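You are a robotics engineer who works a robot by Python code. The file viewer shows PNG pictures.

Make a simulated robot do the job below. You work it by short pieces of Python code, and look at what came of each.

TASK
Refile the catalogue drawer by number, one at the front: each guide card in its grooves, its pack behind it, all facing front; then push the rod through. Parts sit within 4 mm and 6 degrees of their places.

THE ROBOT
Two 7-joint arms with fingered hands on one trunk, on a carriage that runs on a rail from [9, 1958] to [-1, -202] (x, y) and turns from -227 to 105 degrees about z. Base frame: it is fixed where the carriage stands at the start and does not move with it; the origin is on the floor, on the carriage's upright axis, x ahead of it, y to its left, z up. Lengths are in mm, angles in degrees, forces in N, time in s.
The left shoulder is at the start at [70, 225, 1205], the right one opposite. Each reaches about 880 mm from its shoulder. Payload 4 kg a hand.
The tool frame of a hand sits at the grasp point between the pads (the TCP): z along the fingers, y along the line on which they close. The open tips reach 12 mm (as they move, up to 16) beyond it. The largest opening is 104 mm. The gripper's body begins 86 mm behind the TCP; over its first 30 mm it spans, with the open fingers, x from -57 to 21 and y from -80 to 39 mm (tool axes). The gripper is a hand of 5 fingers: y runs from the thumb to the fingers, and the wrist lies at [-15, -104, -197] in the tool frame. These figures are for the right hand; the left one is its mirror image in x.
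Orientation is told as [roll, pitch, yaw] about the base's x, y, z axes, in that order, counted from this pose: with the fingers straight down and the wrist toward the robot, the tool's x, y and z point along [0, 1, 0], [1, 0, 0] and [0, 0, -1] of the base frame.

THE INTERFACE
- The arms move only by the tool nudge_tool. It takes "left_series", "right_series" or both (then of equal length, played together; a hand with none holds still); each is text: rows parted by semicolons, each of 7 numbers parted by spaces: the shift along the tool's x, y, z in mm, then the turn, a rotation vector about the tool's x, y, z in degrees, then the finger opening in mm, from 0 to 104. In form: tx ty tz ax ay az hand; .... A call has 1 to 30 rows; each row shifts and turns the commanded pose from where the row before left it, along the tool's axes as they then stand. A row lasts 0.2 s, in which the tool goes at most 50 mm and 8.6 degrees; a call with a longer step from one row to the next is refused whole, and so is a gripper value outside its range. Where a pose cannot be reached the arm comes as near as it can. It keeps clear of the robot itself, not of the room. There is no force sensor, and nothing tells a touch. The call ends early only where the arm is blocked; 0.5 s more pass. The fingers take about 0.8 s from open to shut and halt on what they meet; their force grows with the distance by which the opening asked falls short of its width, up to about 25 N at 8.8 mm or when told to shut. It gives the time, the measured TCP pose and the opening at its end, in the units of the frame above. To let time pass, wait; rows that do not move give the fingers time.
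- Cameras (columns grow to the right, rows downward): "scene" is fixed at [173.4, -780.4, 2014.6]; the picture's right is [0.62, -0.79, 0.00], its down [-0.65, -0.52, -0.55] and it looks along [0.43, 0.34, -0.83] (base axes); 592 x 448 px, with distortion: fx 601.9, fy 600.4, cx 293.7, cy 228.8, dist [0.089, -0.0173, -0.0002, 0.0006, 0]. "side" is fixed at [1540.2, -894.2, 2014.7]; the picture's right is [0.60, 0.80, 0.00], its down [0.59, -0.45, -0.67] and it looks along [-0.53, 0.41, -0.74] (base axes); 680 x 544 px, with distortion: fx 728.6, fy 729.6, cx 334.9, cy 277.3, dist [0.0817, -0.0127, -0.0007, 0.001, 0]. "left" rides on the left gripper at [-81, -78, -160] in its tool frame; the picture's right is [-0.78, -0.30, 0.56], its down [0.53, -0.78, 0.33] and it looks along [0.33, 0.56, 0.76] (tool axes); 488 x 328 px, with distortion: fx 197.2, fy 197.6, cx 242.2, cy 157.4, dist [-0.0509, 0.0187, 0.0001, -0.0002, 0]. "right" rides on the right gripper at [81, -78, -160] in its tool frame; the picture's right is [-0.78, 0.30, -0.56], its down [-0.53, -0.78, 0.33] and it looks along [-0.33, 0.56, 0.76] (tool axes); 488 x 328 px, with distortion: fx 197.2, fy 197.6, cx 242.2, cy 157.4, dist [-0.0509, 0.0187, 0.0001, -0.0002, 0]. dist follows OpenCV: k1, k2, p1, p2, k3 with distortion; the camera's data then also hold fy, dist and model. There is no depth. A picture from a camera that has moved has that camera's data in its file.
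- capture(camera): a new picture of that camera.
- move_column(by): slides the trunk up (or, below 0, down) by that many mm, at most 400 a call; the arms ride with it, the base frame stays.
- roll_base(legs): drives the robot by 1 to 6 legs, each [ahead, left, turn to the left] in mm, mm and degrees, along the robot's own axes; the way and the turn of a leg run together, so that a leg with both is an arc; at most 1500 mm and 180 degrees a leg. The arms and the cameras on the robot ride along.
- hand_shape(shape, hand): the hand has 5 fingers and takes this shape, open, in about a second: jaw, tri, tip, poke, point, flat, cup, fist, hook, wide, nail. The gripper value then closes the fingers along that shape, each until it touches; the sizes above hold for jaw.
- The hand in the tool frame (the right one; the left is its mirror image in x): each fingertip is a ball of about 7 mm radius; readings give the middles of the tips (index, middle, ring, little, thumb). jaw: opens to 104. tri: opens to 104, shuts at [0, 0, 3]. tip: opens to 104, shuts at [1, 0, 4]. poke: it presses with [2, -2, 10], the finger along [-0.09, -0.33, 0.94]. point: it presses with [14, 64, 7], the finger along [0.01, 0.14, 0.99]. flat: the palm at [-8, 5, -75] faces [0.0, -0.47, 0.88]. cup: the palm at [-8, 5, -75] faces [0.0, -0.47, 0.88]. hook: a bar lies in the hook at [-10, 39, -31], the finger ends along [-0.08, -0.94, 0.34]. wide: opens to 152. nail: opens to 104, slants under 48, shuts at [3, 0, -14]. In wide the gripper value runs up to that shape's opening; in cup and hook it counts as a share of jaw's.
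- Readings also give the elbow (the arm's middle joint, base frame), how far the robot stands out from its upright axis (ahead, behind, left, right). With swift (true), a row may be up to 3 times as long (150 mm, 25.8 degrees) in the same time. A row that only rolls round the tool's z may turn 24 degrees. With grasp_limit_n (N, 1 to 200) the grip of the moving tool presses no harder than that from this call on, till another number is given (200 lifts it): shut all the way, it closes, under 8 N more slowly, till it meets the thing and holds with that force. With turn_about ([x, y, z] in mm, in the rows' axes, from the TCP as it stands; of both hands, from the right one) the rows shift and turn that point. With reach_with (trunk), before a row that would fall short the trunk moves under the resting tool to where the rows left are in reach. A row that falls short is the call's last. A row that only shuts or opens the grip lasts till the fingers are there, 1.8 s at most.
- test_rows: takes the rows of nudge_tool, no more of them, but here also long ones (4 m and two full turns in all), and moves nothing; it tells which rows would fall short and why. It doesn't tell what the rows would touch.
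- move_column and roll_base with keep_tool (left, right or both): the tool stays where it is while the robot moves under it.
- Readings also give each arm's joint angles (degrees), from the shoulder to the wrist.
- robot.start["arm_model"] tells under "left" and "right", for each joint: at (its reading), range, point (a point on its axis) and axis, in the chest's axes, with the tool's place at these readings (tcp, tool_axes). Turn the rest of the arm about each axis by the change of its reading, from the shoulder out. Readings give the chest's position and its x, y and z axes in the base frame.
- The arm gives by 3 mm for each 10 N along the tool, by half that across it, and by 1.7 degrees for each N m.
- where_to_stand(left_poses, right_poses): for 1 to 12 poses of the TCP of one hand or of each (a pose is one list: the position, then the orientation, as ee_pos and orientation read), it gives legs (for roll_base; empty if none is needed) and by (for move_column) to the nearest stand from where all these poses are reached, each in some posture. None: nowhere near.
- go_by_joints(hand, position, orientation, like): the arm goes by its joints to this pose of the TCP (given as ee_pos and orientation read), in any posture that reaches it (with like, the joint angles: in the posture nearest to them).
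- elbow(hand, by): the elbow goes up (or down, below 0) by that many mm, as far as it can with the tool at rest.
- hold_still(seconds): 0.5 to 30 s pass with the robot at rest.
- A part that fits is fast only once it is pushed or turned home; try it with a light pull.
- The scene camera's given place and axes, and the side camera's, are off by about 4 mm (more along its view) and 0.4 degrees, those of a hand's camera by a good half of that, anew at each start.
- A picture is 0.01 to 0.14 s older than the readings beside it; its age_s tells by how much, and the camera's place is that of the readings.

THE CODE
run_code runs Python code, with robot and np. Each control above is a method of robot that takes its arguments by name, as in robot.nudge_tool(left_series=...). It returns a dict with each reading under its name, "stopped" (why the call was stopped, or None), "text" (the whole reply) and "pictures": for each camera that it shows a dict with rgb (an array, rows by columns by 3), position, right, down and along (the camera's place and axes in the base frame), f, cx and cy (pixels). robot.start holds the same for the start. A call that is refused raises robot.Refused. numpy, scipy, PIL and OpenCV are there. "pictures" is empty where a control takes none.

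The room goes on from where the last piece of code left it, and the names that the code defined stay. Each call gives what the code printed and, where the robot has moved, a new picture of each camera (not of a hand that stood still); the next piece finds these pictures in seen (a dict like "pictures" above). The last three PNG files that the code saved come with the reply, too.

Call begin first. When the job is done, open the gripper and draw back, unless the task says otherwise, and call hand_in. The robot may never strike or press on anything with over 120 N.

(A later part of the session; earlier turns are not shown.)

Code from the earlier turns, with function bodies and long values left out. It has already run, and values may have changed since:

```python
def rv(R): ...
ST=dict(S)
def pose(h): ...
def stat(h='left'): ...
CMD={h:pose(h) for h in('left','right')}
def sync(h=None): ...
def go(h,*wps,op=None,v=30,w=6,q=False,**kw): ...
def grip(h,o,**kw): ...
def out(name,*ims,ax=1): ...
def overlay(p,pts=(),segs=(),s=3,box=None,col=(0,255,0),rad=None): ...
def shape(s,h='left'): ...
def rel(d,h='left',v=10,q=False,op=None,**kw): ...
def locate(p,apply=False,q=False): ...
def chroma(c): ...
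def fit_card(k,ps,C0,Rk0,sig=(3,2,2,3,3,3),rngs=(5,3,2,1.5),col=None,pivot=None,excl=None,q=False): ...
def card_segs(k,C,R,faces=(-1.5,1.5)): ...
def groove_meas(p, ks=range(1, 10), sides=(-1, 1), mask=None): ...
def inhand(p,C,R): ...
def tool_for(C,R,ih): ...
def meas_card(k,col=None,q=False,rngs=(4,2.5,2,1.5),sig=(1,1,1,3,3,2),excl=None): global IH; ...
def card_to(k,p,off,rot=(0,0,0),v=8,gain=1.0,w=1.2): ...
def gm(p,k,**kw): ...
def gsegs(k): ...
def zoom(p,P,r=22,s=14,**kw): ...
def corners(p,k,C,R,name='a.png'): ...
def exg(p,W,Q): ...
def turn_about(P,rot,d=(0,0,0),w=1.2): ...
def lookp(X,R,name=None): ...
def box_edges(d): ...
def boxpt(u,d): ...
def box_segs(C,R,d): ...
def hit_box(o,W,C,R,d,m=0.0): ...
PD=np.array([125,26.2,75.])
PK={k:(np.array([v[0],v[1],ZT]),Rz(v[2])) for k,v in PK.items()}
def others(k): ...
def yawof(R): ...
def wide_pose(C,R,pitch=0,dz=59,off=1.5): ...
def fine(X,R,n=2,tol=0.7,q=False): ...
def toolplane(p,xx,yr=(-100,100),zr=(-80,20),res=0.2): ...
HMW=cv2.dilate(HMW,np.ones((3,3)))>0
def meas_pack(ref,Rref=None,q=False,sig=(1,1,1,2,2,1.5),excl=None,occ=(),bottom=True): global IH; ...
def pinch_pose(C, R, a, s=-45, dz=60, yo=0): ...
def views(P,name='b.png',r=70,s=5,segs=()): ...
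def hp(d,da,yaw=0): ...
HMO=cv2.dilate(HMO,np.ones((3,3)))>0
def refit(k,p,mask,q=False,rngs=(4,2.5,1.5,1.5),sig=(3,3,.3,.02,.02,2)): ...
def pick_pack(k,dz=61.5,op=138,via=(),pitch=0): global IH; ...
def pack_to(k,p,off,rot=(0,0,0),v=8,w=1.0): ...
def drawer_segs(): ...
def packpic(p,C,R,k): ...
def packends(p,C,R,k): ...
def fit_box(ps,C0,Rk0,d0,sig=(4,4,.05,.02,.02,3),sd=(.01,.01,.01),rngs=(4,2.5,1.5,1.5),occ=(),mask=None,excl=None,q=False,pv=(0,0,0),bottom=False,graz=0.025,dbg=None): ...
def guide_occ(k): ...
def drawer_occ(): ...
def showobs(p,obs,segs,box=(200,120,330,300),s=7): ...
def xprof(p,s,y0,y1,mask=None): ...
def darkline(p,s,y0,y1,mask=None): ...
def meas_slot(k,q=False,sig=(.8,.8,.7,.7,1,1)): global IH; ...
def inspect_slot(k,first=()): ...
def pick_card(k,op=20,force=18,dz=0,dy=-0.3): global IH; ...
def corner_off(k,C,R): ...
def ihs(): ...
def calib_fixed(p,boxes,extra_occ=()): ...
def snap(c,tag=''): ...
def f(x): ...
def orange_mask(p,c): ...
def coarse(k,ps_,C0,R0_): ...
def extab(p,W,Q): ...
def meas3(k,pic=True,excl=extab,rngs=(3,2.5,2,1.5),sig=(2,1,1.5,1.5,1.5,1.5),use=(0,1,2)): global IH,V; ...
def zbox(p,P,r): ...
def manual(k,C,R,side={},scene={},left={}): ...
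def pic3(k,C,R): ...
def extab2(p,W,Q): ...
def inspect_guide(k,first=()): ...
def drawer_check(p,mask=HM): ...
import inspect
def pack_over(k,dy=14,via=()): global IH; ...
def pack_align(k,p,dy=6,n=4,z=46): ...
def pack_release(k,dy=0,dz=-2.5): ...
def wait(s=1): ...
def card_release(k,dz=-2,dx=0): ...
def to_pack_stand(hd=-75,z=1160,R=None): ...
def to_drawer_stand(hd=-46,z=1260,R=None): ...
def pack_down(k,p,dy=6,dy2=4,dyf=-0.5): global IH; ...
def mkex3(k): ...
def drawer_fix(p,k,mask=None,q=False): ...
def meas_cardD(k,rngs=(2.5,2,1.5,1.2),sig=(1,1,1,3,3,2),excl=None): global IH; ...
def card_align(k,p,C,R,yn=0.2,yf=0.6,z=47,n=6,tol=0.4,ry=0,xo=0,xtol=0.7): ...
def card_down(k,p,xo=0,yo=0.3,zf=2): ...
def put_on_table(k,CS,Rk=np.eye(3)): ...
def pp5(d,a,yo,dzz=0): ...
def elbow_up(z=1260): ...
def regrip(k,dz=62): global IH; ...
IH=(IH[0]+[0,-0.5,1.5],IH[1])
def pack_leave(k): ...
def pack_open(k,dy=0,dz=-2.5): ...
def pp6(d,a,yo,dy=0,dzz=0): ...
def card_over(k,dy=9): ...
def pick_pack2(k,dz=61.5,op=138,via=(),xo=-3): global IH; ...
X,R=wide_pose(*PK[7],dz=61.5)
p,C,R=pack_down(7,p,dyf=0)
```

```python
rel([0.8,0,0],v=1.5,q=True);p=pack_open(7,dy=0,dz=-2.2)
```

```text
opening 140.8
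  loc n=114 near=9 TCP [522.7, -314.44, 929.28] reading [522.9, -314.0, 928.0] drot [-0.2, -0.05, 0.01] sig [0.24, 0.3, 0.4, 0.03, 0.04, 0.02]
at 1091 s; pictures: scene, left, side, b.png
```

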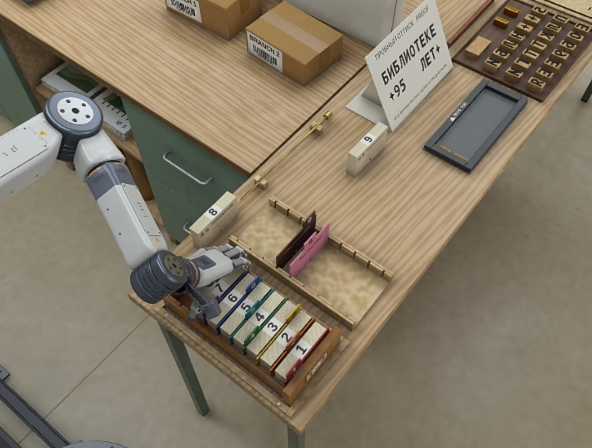

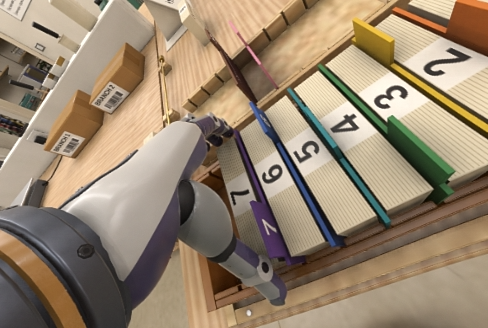

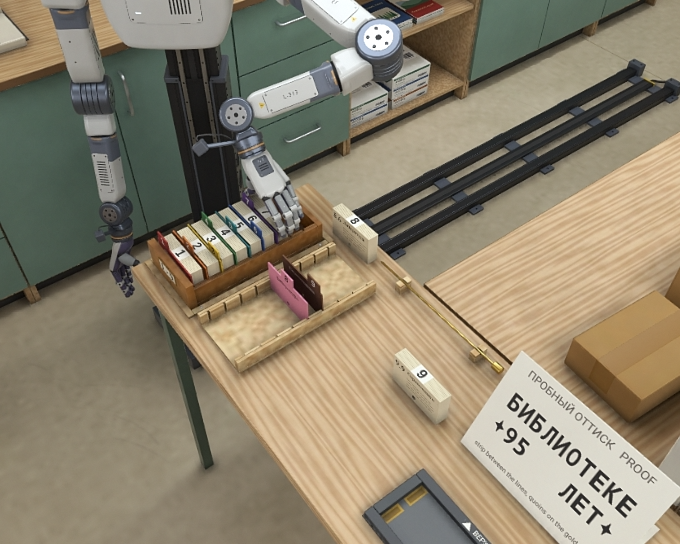

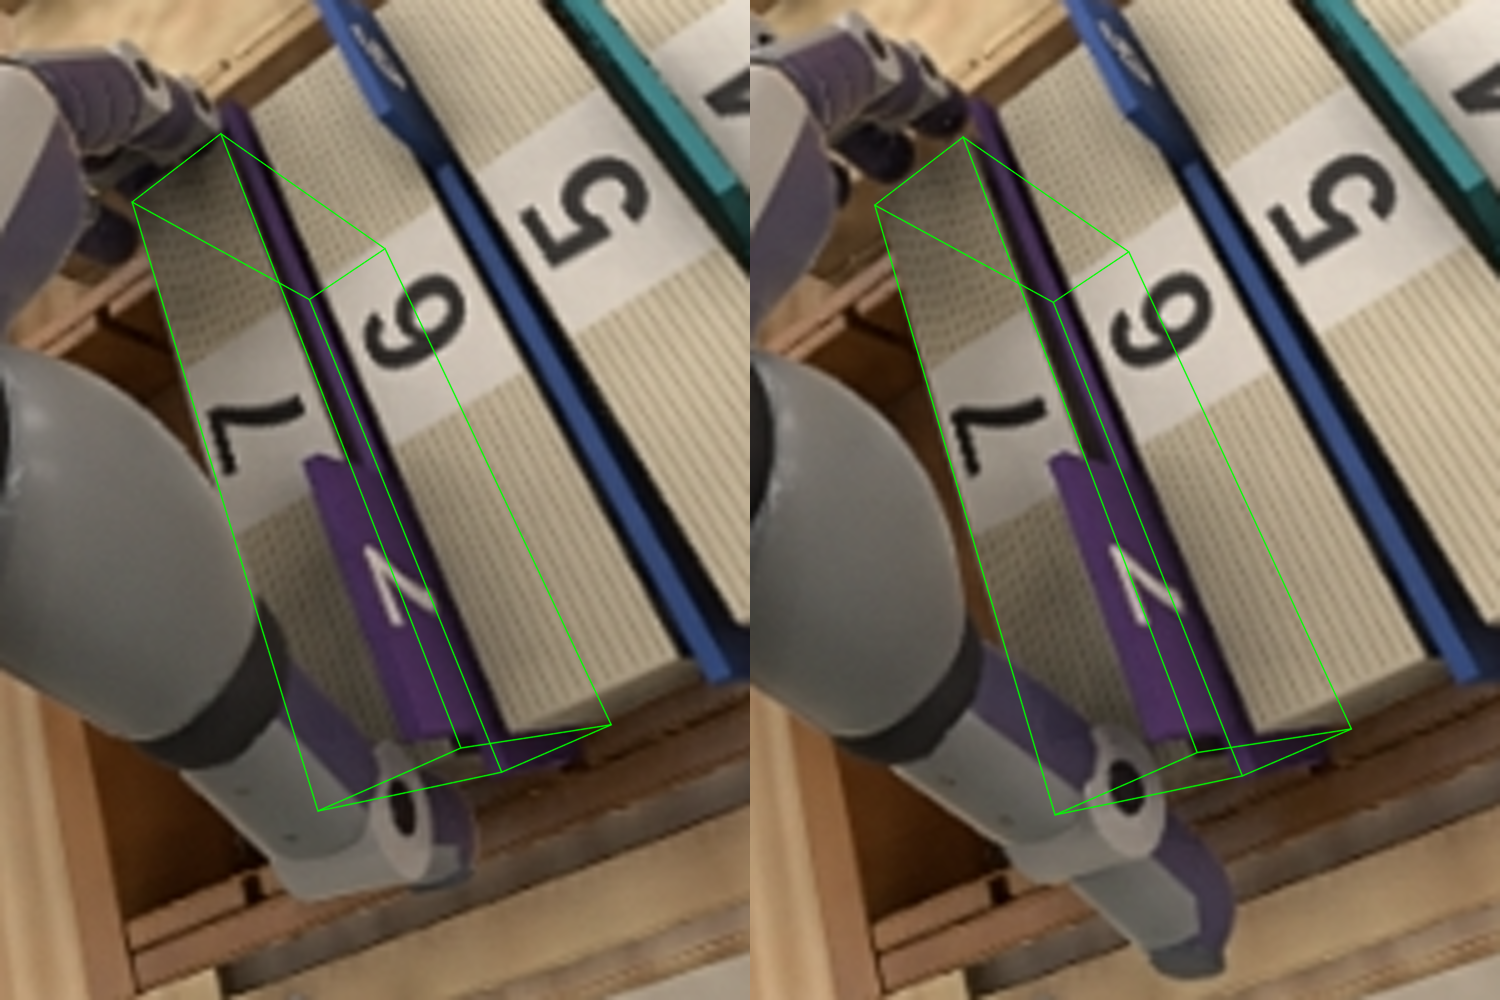

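```python
p,C,R=pack_leave(7);drawer_check(p)
```

```text
tri 95.8 [[-9.8, 58.4, 3.0], [9.4, 59.1, 2.6], [25.0, -6.0, -48.6], [36.3, -9.5, -55.6], [-0.2, -59.8, 1.0]]
opening 18.7
  loc n=189 near=33 TCP [597.44, -322.42, 1006.05] reading [596.8, -322.7, 1006.1] drot [-0.01, -0.21, 0.09] sig [0.14, 0.14, 0.27, 0.02, 0.02, 0.01]
  box [ 523.6 -311.7  865.9] rot [-0.03, 0.11, -1.39] sd [0.15, 0.07, 0.23, 0.06, 0.16, 0.06] n [111] med [0.09]
pack 7 off [-0.47, 1.2, 1.41] rot [-0.03, 0.1, -1.01]
  grooves {(-1, 8): -0.45, (-1, 9): -0.2, (1, 8): -0.5, (1, 9): -0.55}
dark [[71.4, 72.2, 69.8], [69.0, 72.4, 69.1]]
{(-1, 8): -0.45, (-1, 9): -0.2, (1, 8): -0.5, (1, 9): -0.55}
at 1101 s; pictures: scene, left, side, a.png
```

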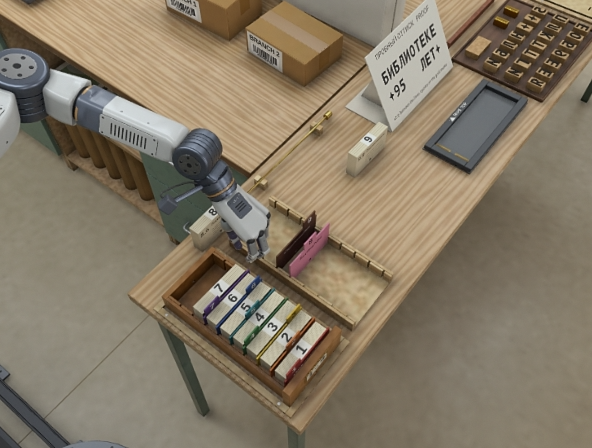

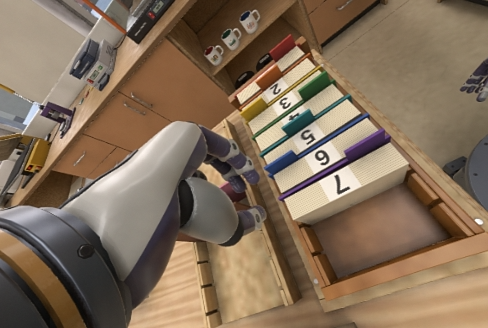

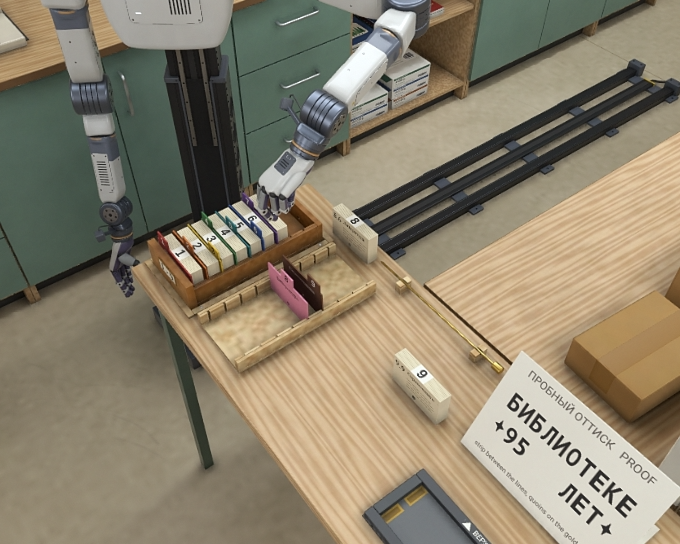

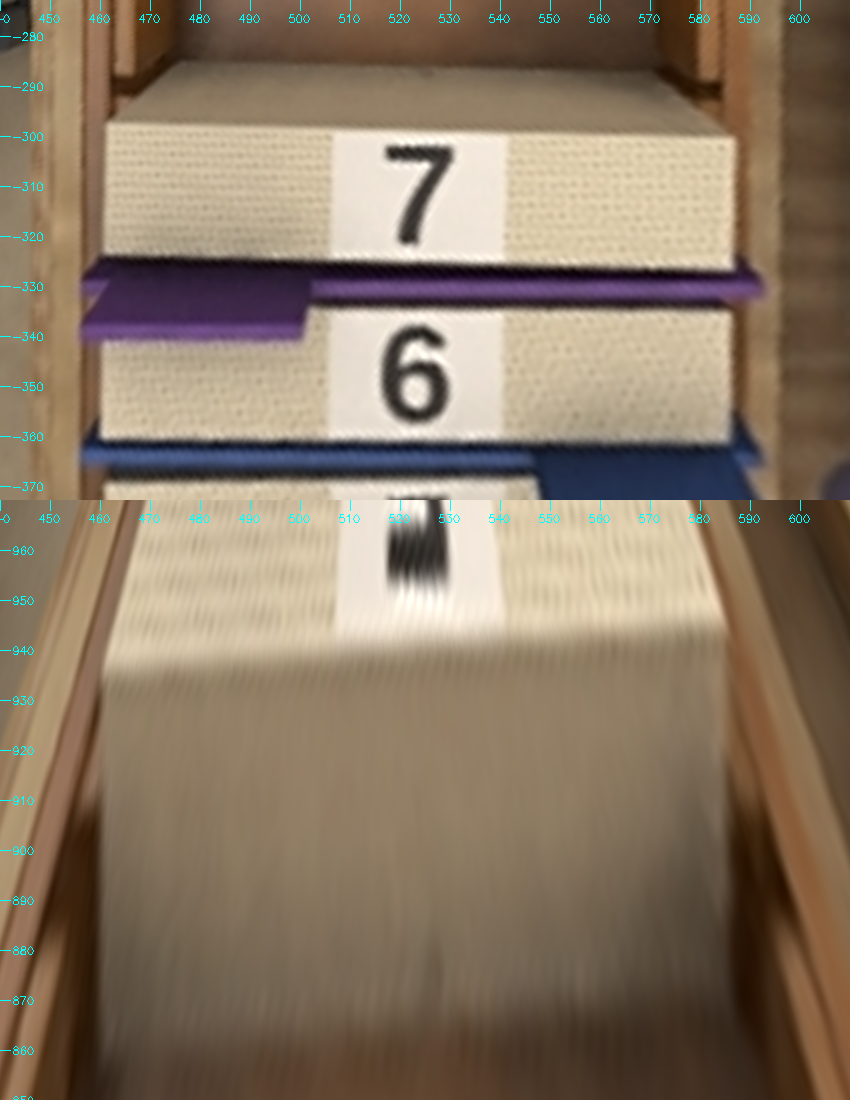

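```python
p=regrip(7)
grip('left',112,grasp_limit_n=16);wait(0.8);print(ST['left_fingertips'])
rel([0,0,4.5],v=2,q=True);wait(0.8);IH=(IH[0]+[0,-0.5,1.2],IH[1]);p,C,R=meas_slot(7,sig=(1.5,1.5,1,.7,1,1))
print(groove_meas(p,range(8,10),mask=HMW))
out('b.png',showobs(p,p['obs'],box_segs(C,R,PD),box=(190,110,340,310),s=5))
```

```text
wide 147.2 [[-7.0, 82.3, -14.4], [11.7, 81.0, -12.1], [28.2, 80.1, -14.6], [47.8, 70.1, -29.7], [0.4, -81.2, -12.5]]
opening 136.7
left t=1115 [ 521.6 -313.9  926.7] [ 0.4 -0.1 -1.5] open 138.8 q [  75.   47. -104.  119.   34.  -89.  116.] elb [ 520.   -8. 1221.] base [-2.8, -197.3, -36.4] chest z 1290.4
   vis err [-0.6  0.3 -0.4] [0.38, -0.18, -0.16]
grooves {}
[ 0.8  0.5 61.6]
opening 123.7
[[-6.3, 70.1, -4.2], [11.3, 68.3, -0.5], [27.1, 62.4, -1.9], [43.3, 57.3, -19.2], [-0.3, -67.7, -3.0]]
  TCP [ 523.2 -312.8  931.2] dl [70.0, 69.8, 70.0] pack off [-0.6  0.8  4.2] rot [ 0.3 -0.1 -1.3] IH [ 0.4  0.2 62.5] open 121.8 n 27
{}
at 1119 s; pictures: scene, left, side, a.png, b.png
```

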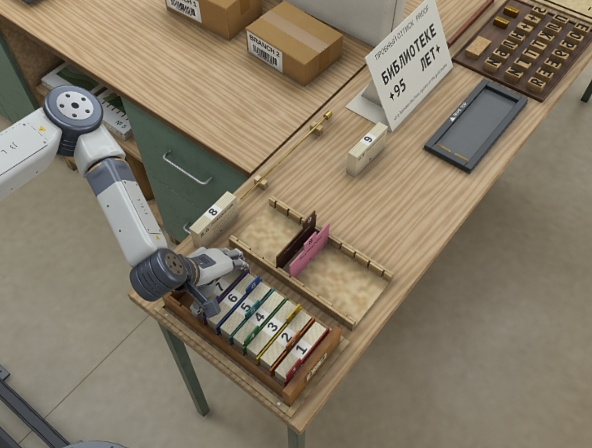

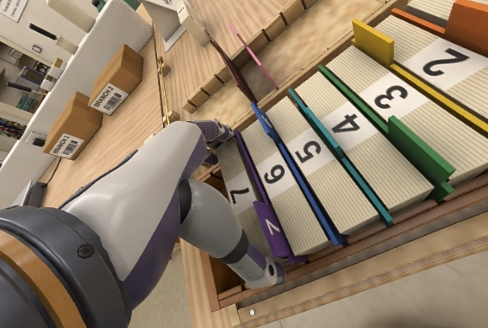

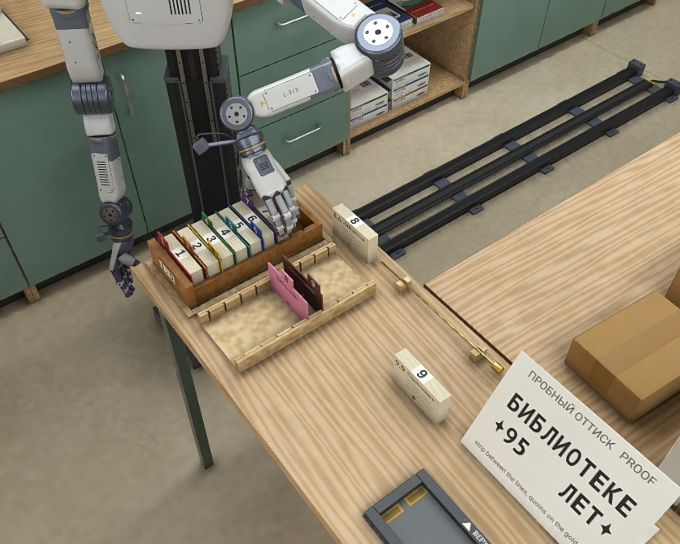

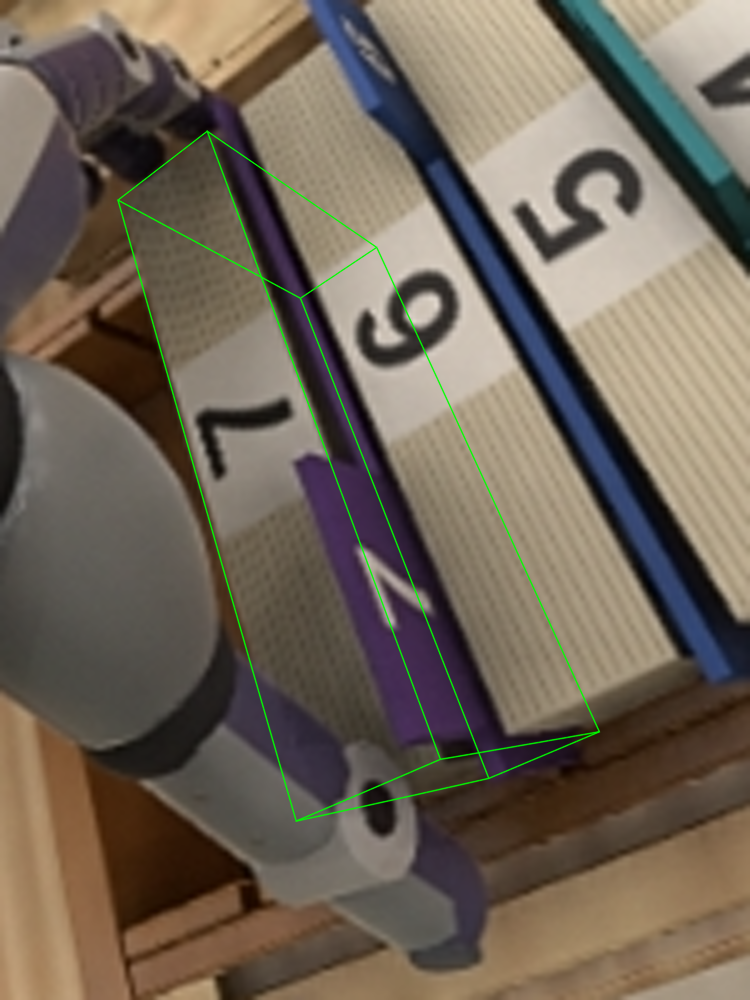

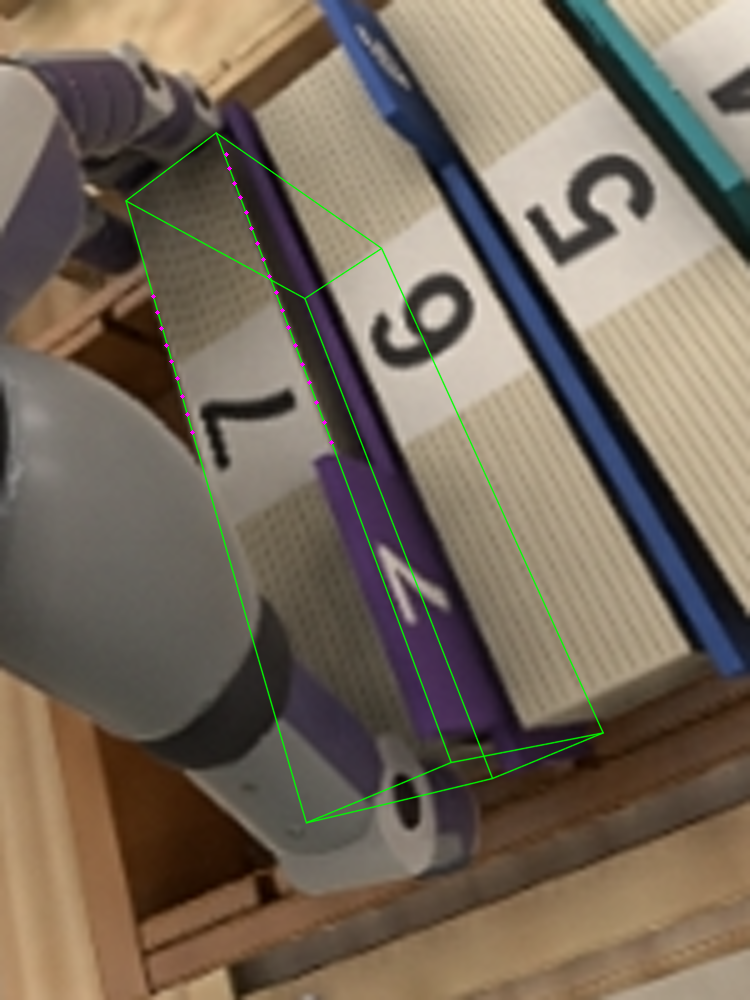

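```python
turn_about(C+R@np.array([62.5,0,65]),[-0.3,0,1.3],d=(0.4,-0.3,-1),w=0.9)
p,C,R=meas_slot(7,sig=(1,1,.7,.7,1,1));out('b.png',showobs(p,p['obs'],box_segs(C,R,PD),box=(190,110,340,310),s=5))
```

```text
TCP [ 523.5 -314.7  930.3] dl [69.4, 69.6] pack off [ 0.4 -0.9  3.7] rot [ 0.4 -0.7 -0. ] IH [ 1.   0.6 62.1] open 121.6 n 26
at 1121 s; pictures: scene, side, b.png
```

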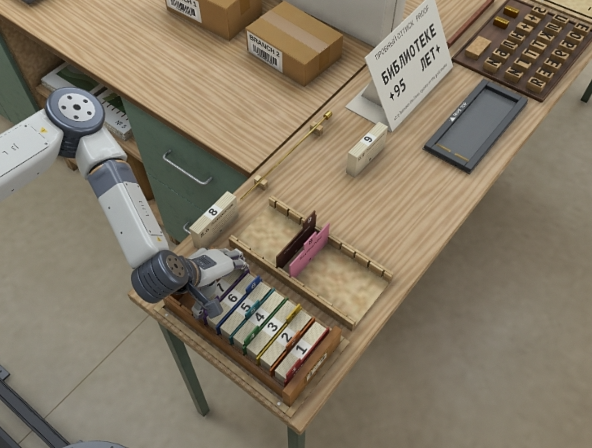

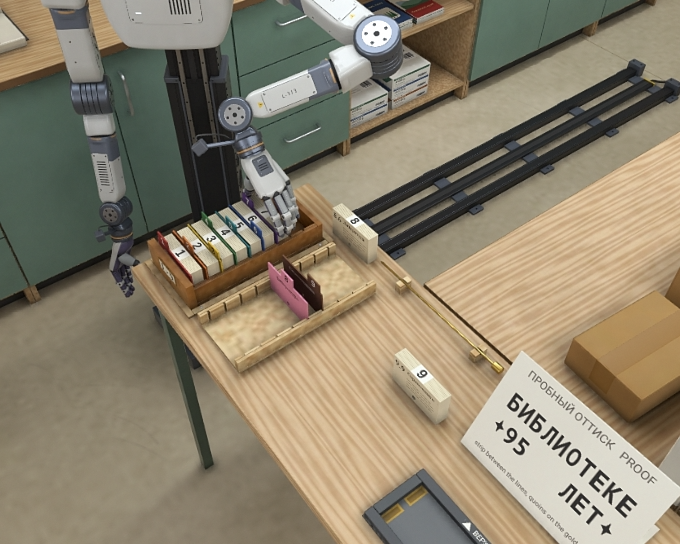

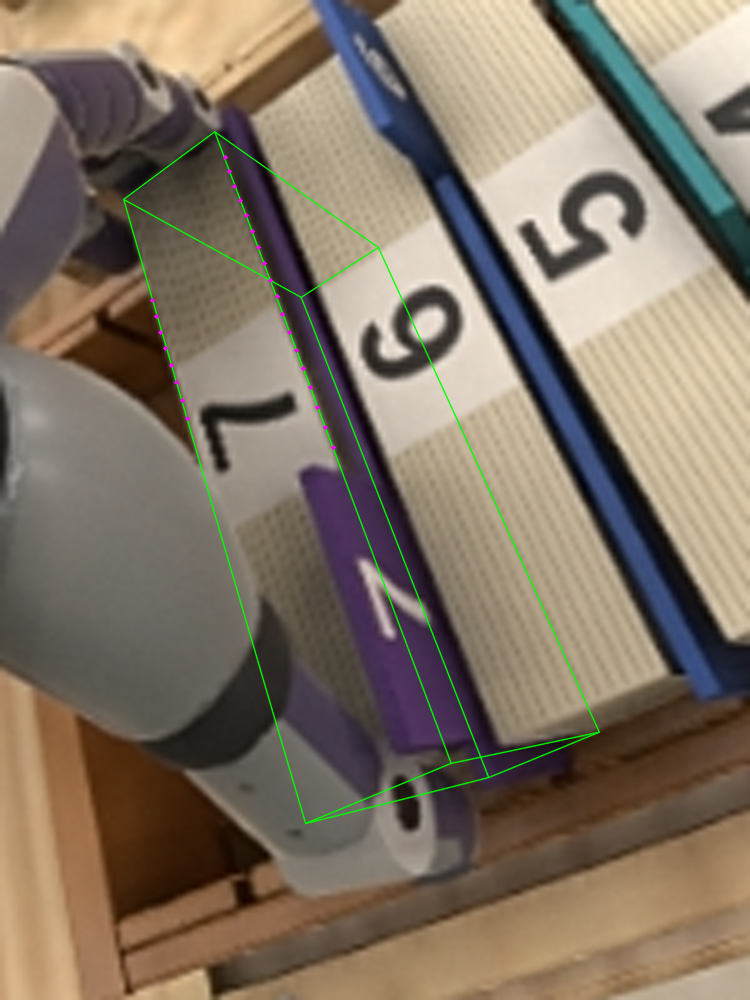

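```python
p=pack_open(7,dy=0,dz=-3.2);p,C,R=pack_leave(7)
```

```text
opening 139.6
  loc n=102 near=12 TCP [523.64, -315.47, 925.95] reading [522.5, -315.9, 926.5] drot [-0.09, -0.08, 0.04] sig [0.27, 0.29, 0.45, 0.04, 0.05, 0.02]
tri 97.4 [[-7.7, 58.0, 3.0], [9.2, 60.2, 4.5], [24.7, -6.7, -50.7], [37.1, -9.4, -56.1], [-0.8, -60.4, 1.6]]
opening 19.4
  loc n=181 near=33 TCP [598.42, -320.78, 1005.58] reading [596.9, -322.6, 1005.6] drot [-0.01, 0.09, 0.1] sig [0.14, 0.13, 0.27, 0.02, 0.02, 0.01]
  box [ 524.5 -312.7  866.2] rot [-0.02, -0.01, -0.09] sd [0.14, 0.07, 0.22, 0.06, 0.15, 0.06] n [112] med [0.08]
pack 7 off [0.44, 0.21, 1.7] rot [-0.02, -0.01, 0.29]
  grooves {(-1, 8): -0.4, (-1, 9): -0.25, (1, 8): -0.45, (1, 9): -0.5}
at 1135 s; pictures: scene, left, side, b.png, a.png
```

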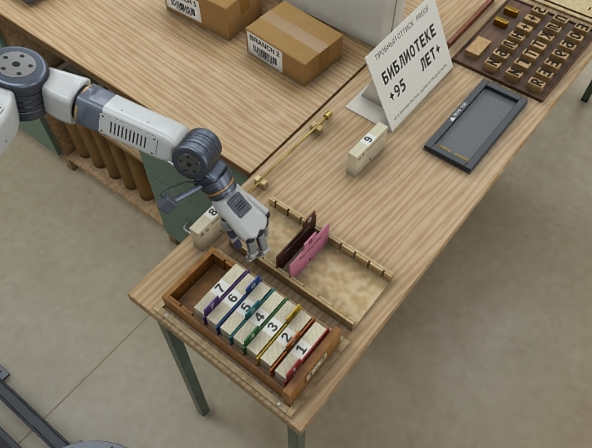

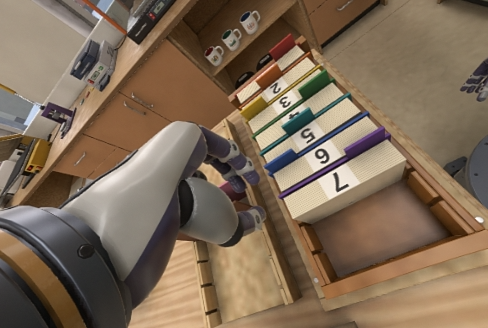

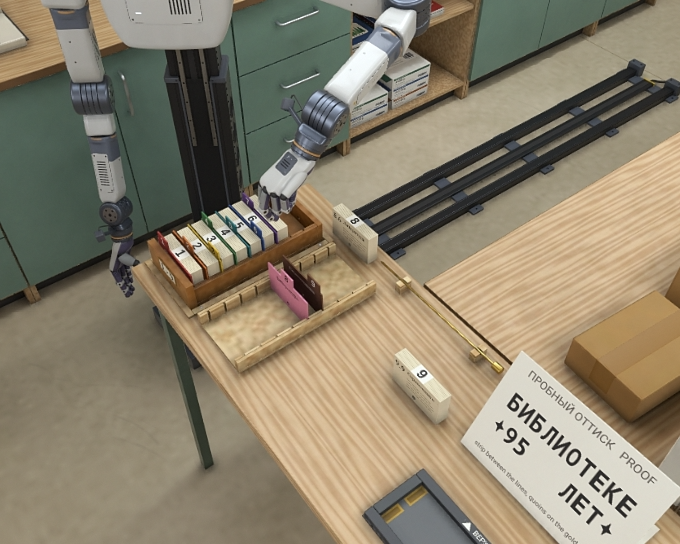

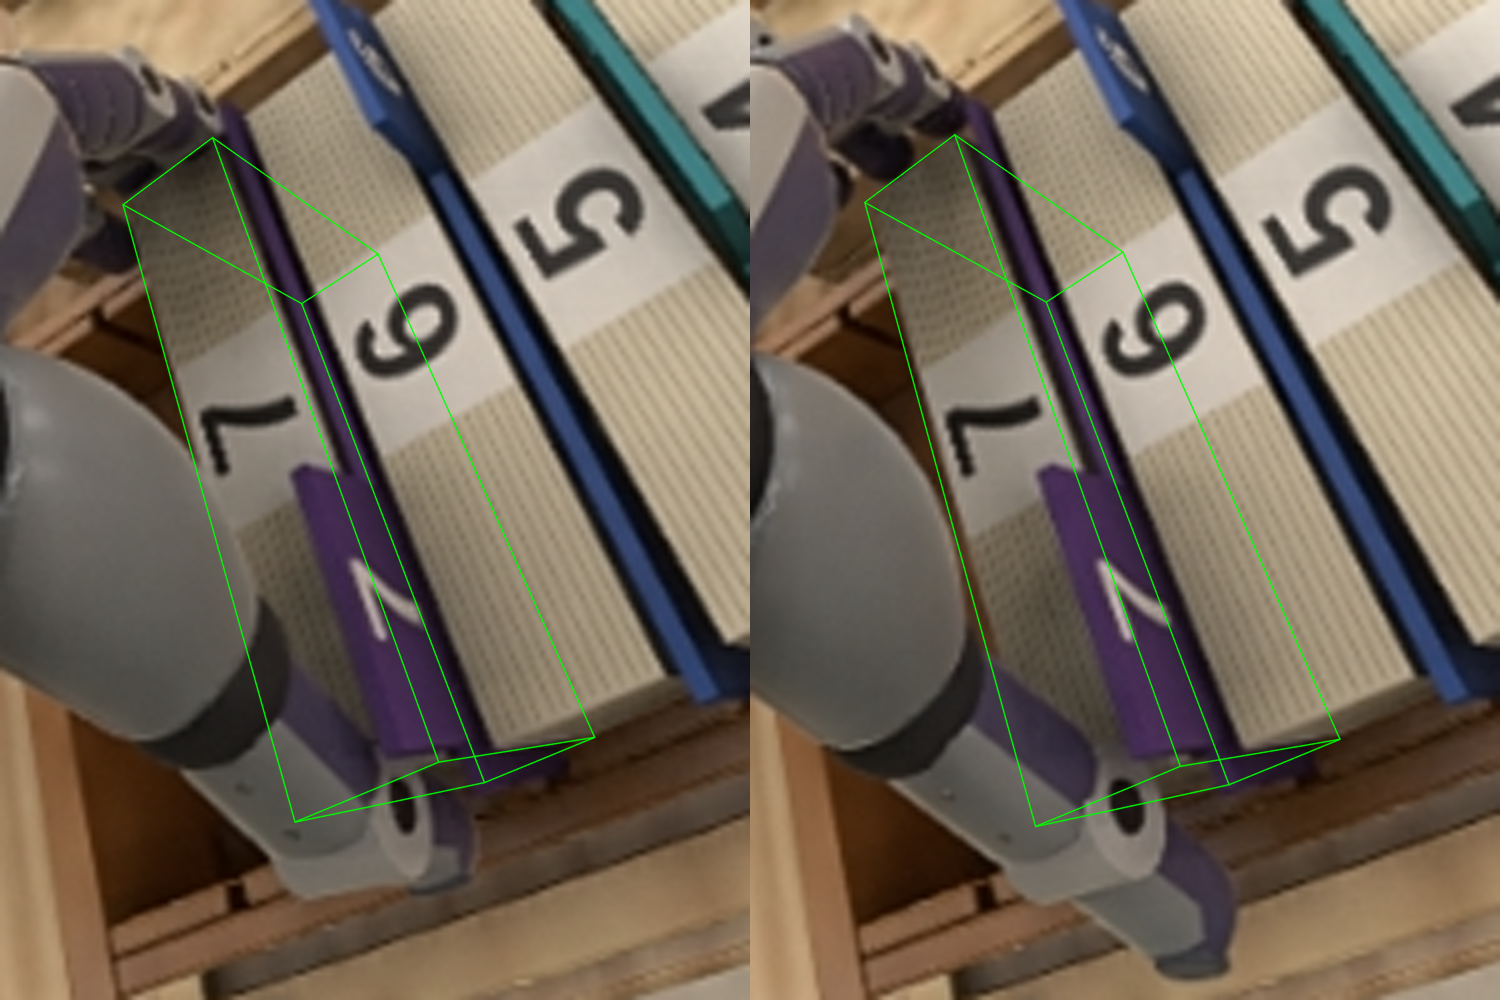

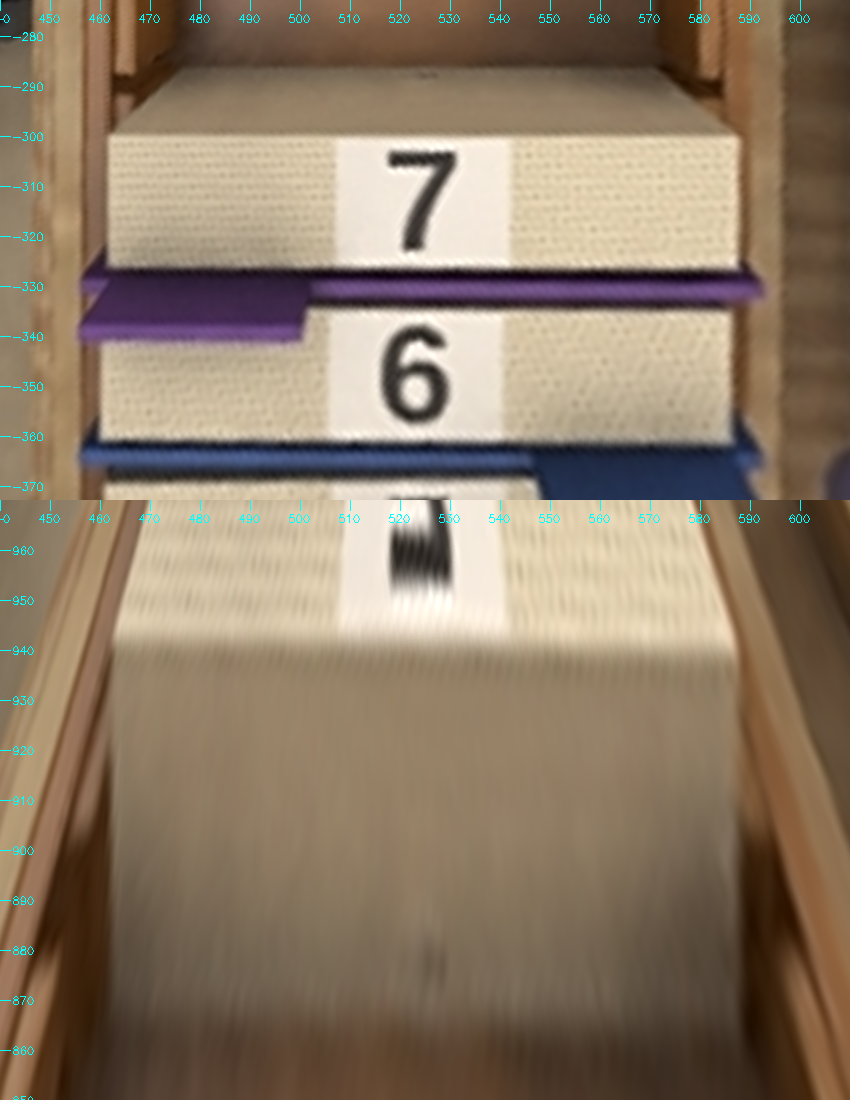

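```python
p,C,R=pick_card(8,op=14,force=10,dz=1)
```

```text
opening 13.1
left t=1143 [ 717.  -391.4  957.8] [  0.2   0.2 -90.4] open 13.2 q [ 77.  40. -91.  55. 116. -50. -52.] elb [ 522.  -55. 1232.] base [-2.8, -197.3, -36.4] chest z 1291.7
   vis err [-0.5  0.1  0.7] [0.21, -0.28, -0.01]
opening 0.3
0.3 [[-8.4, 7.1, 3.0], [7.7, 6.2, 4.0], [25.4, -4.5, -64.7], [36.8, -5.4, -70.5], [0.1, -7.6, 2.4]]
  loc n=175 near=16 TCP [716.37, -392.89, 996.69] reading [716.0, -392.8, 997.0] drot [0.1, 0.02, -0.09] sig [0.22, 0.2, 0.47, 0.02, 0.02, 0.01]
  card 8 x [-0.59, 0.1, 0.4, -0.87, 1.75, 1.62] sd [0.16, 0.23, 0.55, 0.1, 0.16, 0.11] n [69] med [0.05]
  near corner [122.53, -94.97, 43.54] far corner [257.41, -91.18, 39.39] rot [1.61, 1.78, 1.58]
at 1147 s; pictures: scene, left, side, a.png
```

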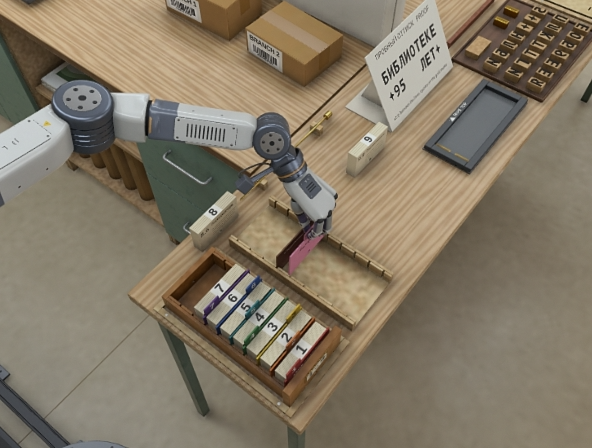

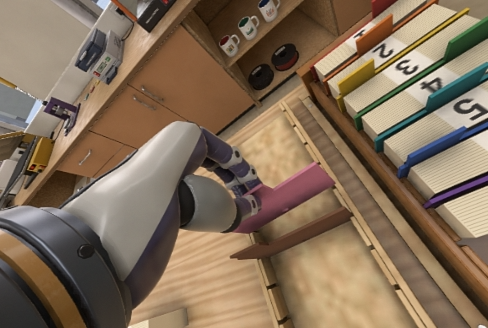

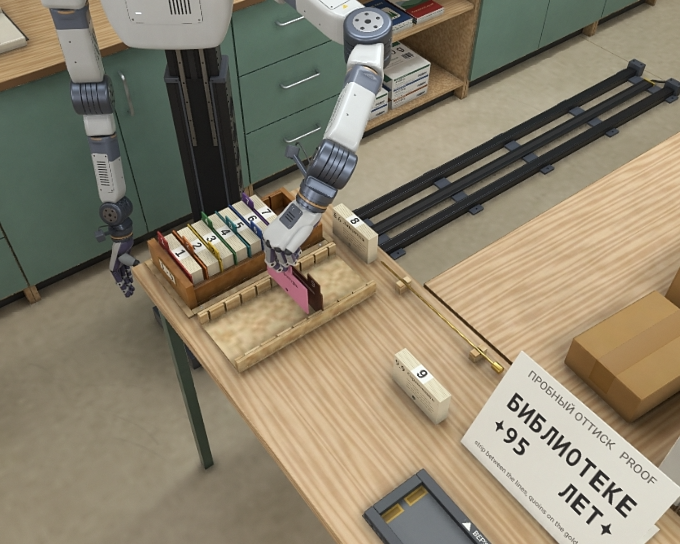

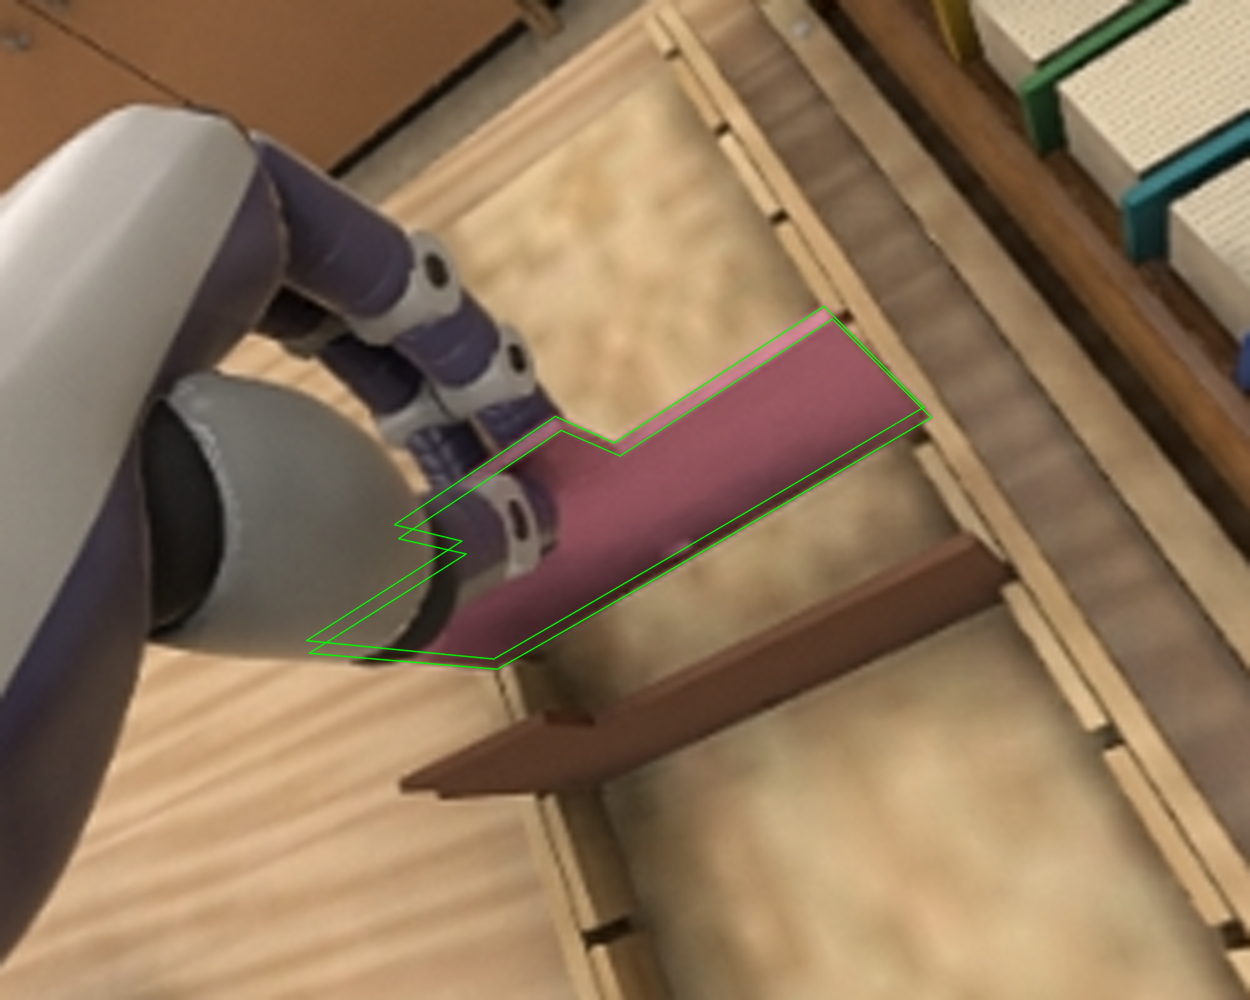

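```python
p,C,R=card_over(8)
p,C,R=card_align(8,p,C,R,yn=0.3,yf=0.5,z=46.5,xo=-0.4);corners(p,8,C,R);print(IH[0]);stat()
```

```text
near corner [-60.15, 2.72, 86.53] far corner [73.99, 16.19, 93.72] rot [-0.27, -3.07, 5.73]
   fix dx -0.40 dy -0.97 n 2 70.1 69.3
  near corner [-68.6, 9.56, 53.52] far corner [66.33, 5.55, 52.02] rot [-0.38, 0.64, -1.7]
   fix dx -0.35 dy -1.05 n 2 70.0 69.3
  near corner [-68.85, 0.18, 45.57] far corner [66.15, 0.61, 45.45] rot [0.23, 0.05, 0.18]
   fix dx -0.55 dy -0.88 n 2 70.0 68.9
  near corner [-68.57, 0.59, 47.76] far corner [66.43, -0.06, 46.51] rot [-0.46, 0.53, -0.27]
   fix dx -0.75 dy -0.80 n 2 70.2 68.7
  near corner [-68.58, 1.39, 47.4] far corner [66.42, 0.65, 47.79] rot [-0.08, -0.16, -0.32]
   fix dx -0.40 dy -0.72 n 2 70.0 69.2
  near corner [-68.95, 0.04, 49.15] far corner [66.05, 0.92, 48.78] rot [-0.18, 0.16, 0.37]
   fix dx -0.55 dy -0.98 n 2 70.1 69.0
  near corner [-69.0, 0.44, 49.83] far corner [65.99, 0.83, 48.79] rot [0.03, 0.44, 0.17]
   fix dx -0.30 dy -0.82 n 2 69.9 69.3
  near corner [-68.74, 1.28, 48.17] far corner [66.26, 1.0, 49.2] rot [0.37, -0.44, -0.12]
[-0.9 -3.6 86.4]
left t=1164 [ 523.1 -298.7  999.6] [  0.2  -0.7 -95.6] open 0.3 q [  87.   69. -104.  114.   95.  -39.  -21.] elb [ 483.  109. 1281.] base [-2.8, -197.3, -36.4] chest z 1290.9
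at 1164 s; pictures: scene, left, side, a.png
```

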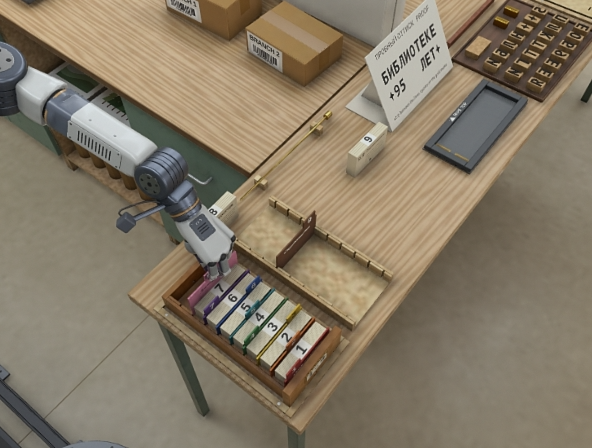

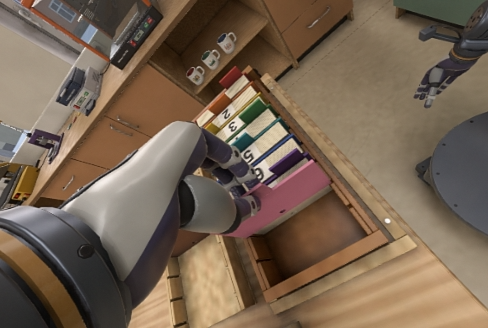

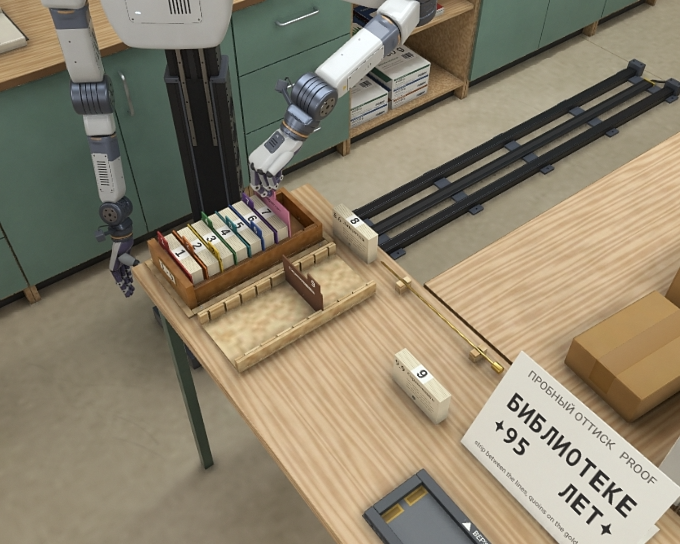

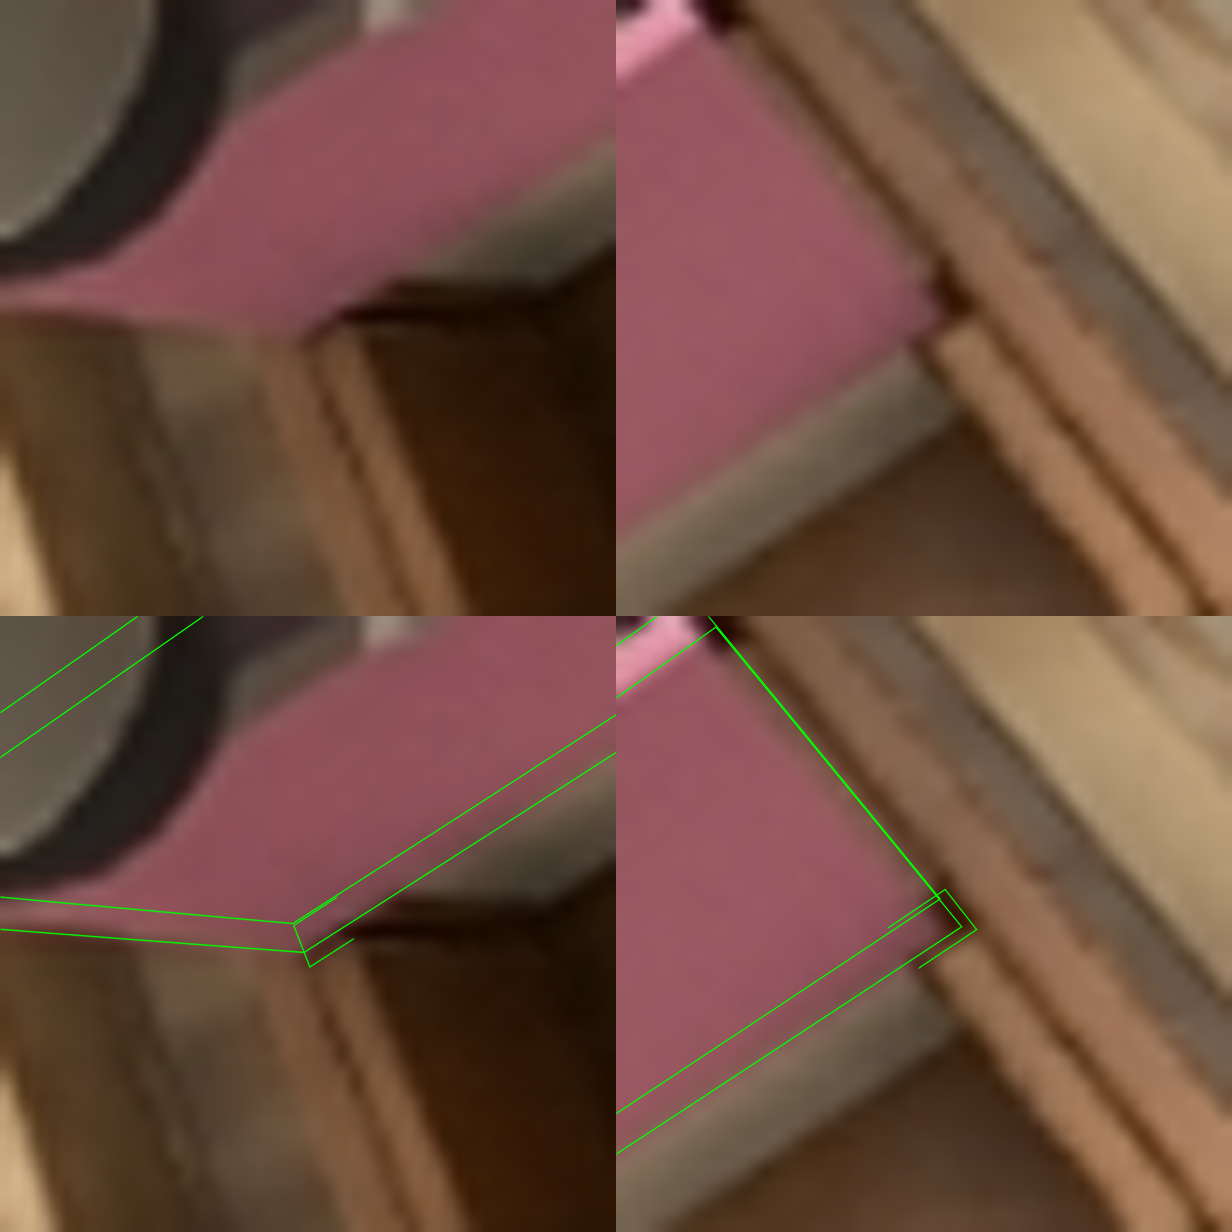

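```python
src=inspect.getsource(fit_card).replace("(col is not None and it<2)","(col is not None and it<NCH[0])");NCH=[2];exec(src)
IHb=IH
for n in (2,9):
    NCH[0]=n;IH=(np.array([IHb[0][0],IHb[0][1],90.3]),IHb[1]);p,C,R=meas_cardD(8,rngs=(3,2.5,2,1.8),excl=exg);print(n,IH[0])
corners(p,8,C,R);out('b.png',overlay(p,segs=card_segs(8,C,R),s=7,box=(190,130,360,270)))
```

```text
   fix dx -0.40 dy -0.82 n 2 70.0 69.2
  near corner [-68.36, -0.06, 43.85] far corner [66.62, 0.23, 46.19] rot [-1.27, -0.99, 0.11]
2 [-0.4 -2.6 90.1]
   fix dx -0.30 dy -0.85 n 2 69.9 69.3
  near corner [-68.66, 0.18, 44.88] far corner [66.33, 0.36, 46.62] rot [-1.35, -0.74, 0.07]
9 [-0.7 -2.8 89.4]
at 1164 s; pictures: a.png, b.png
```

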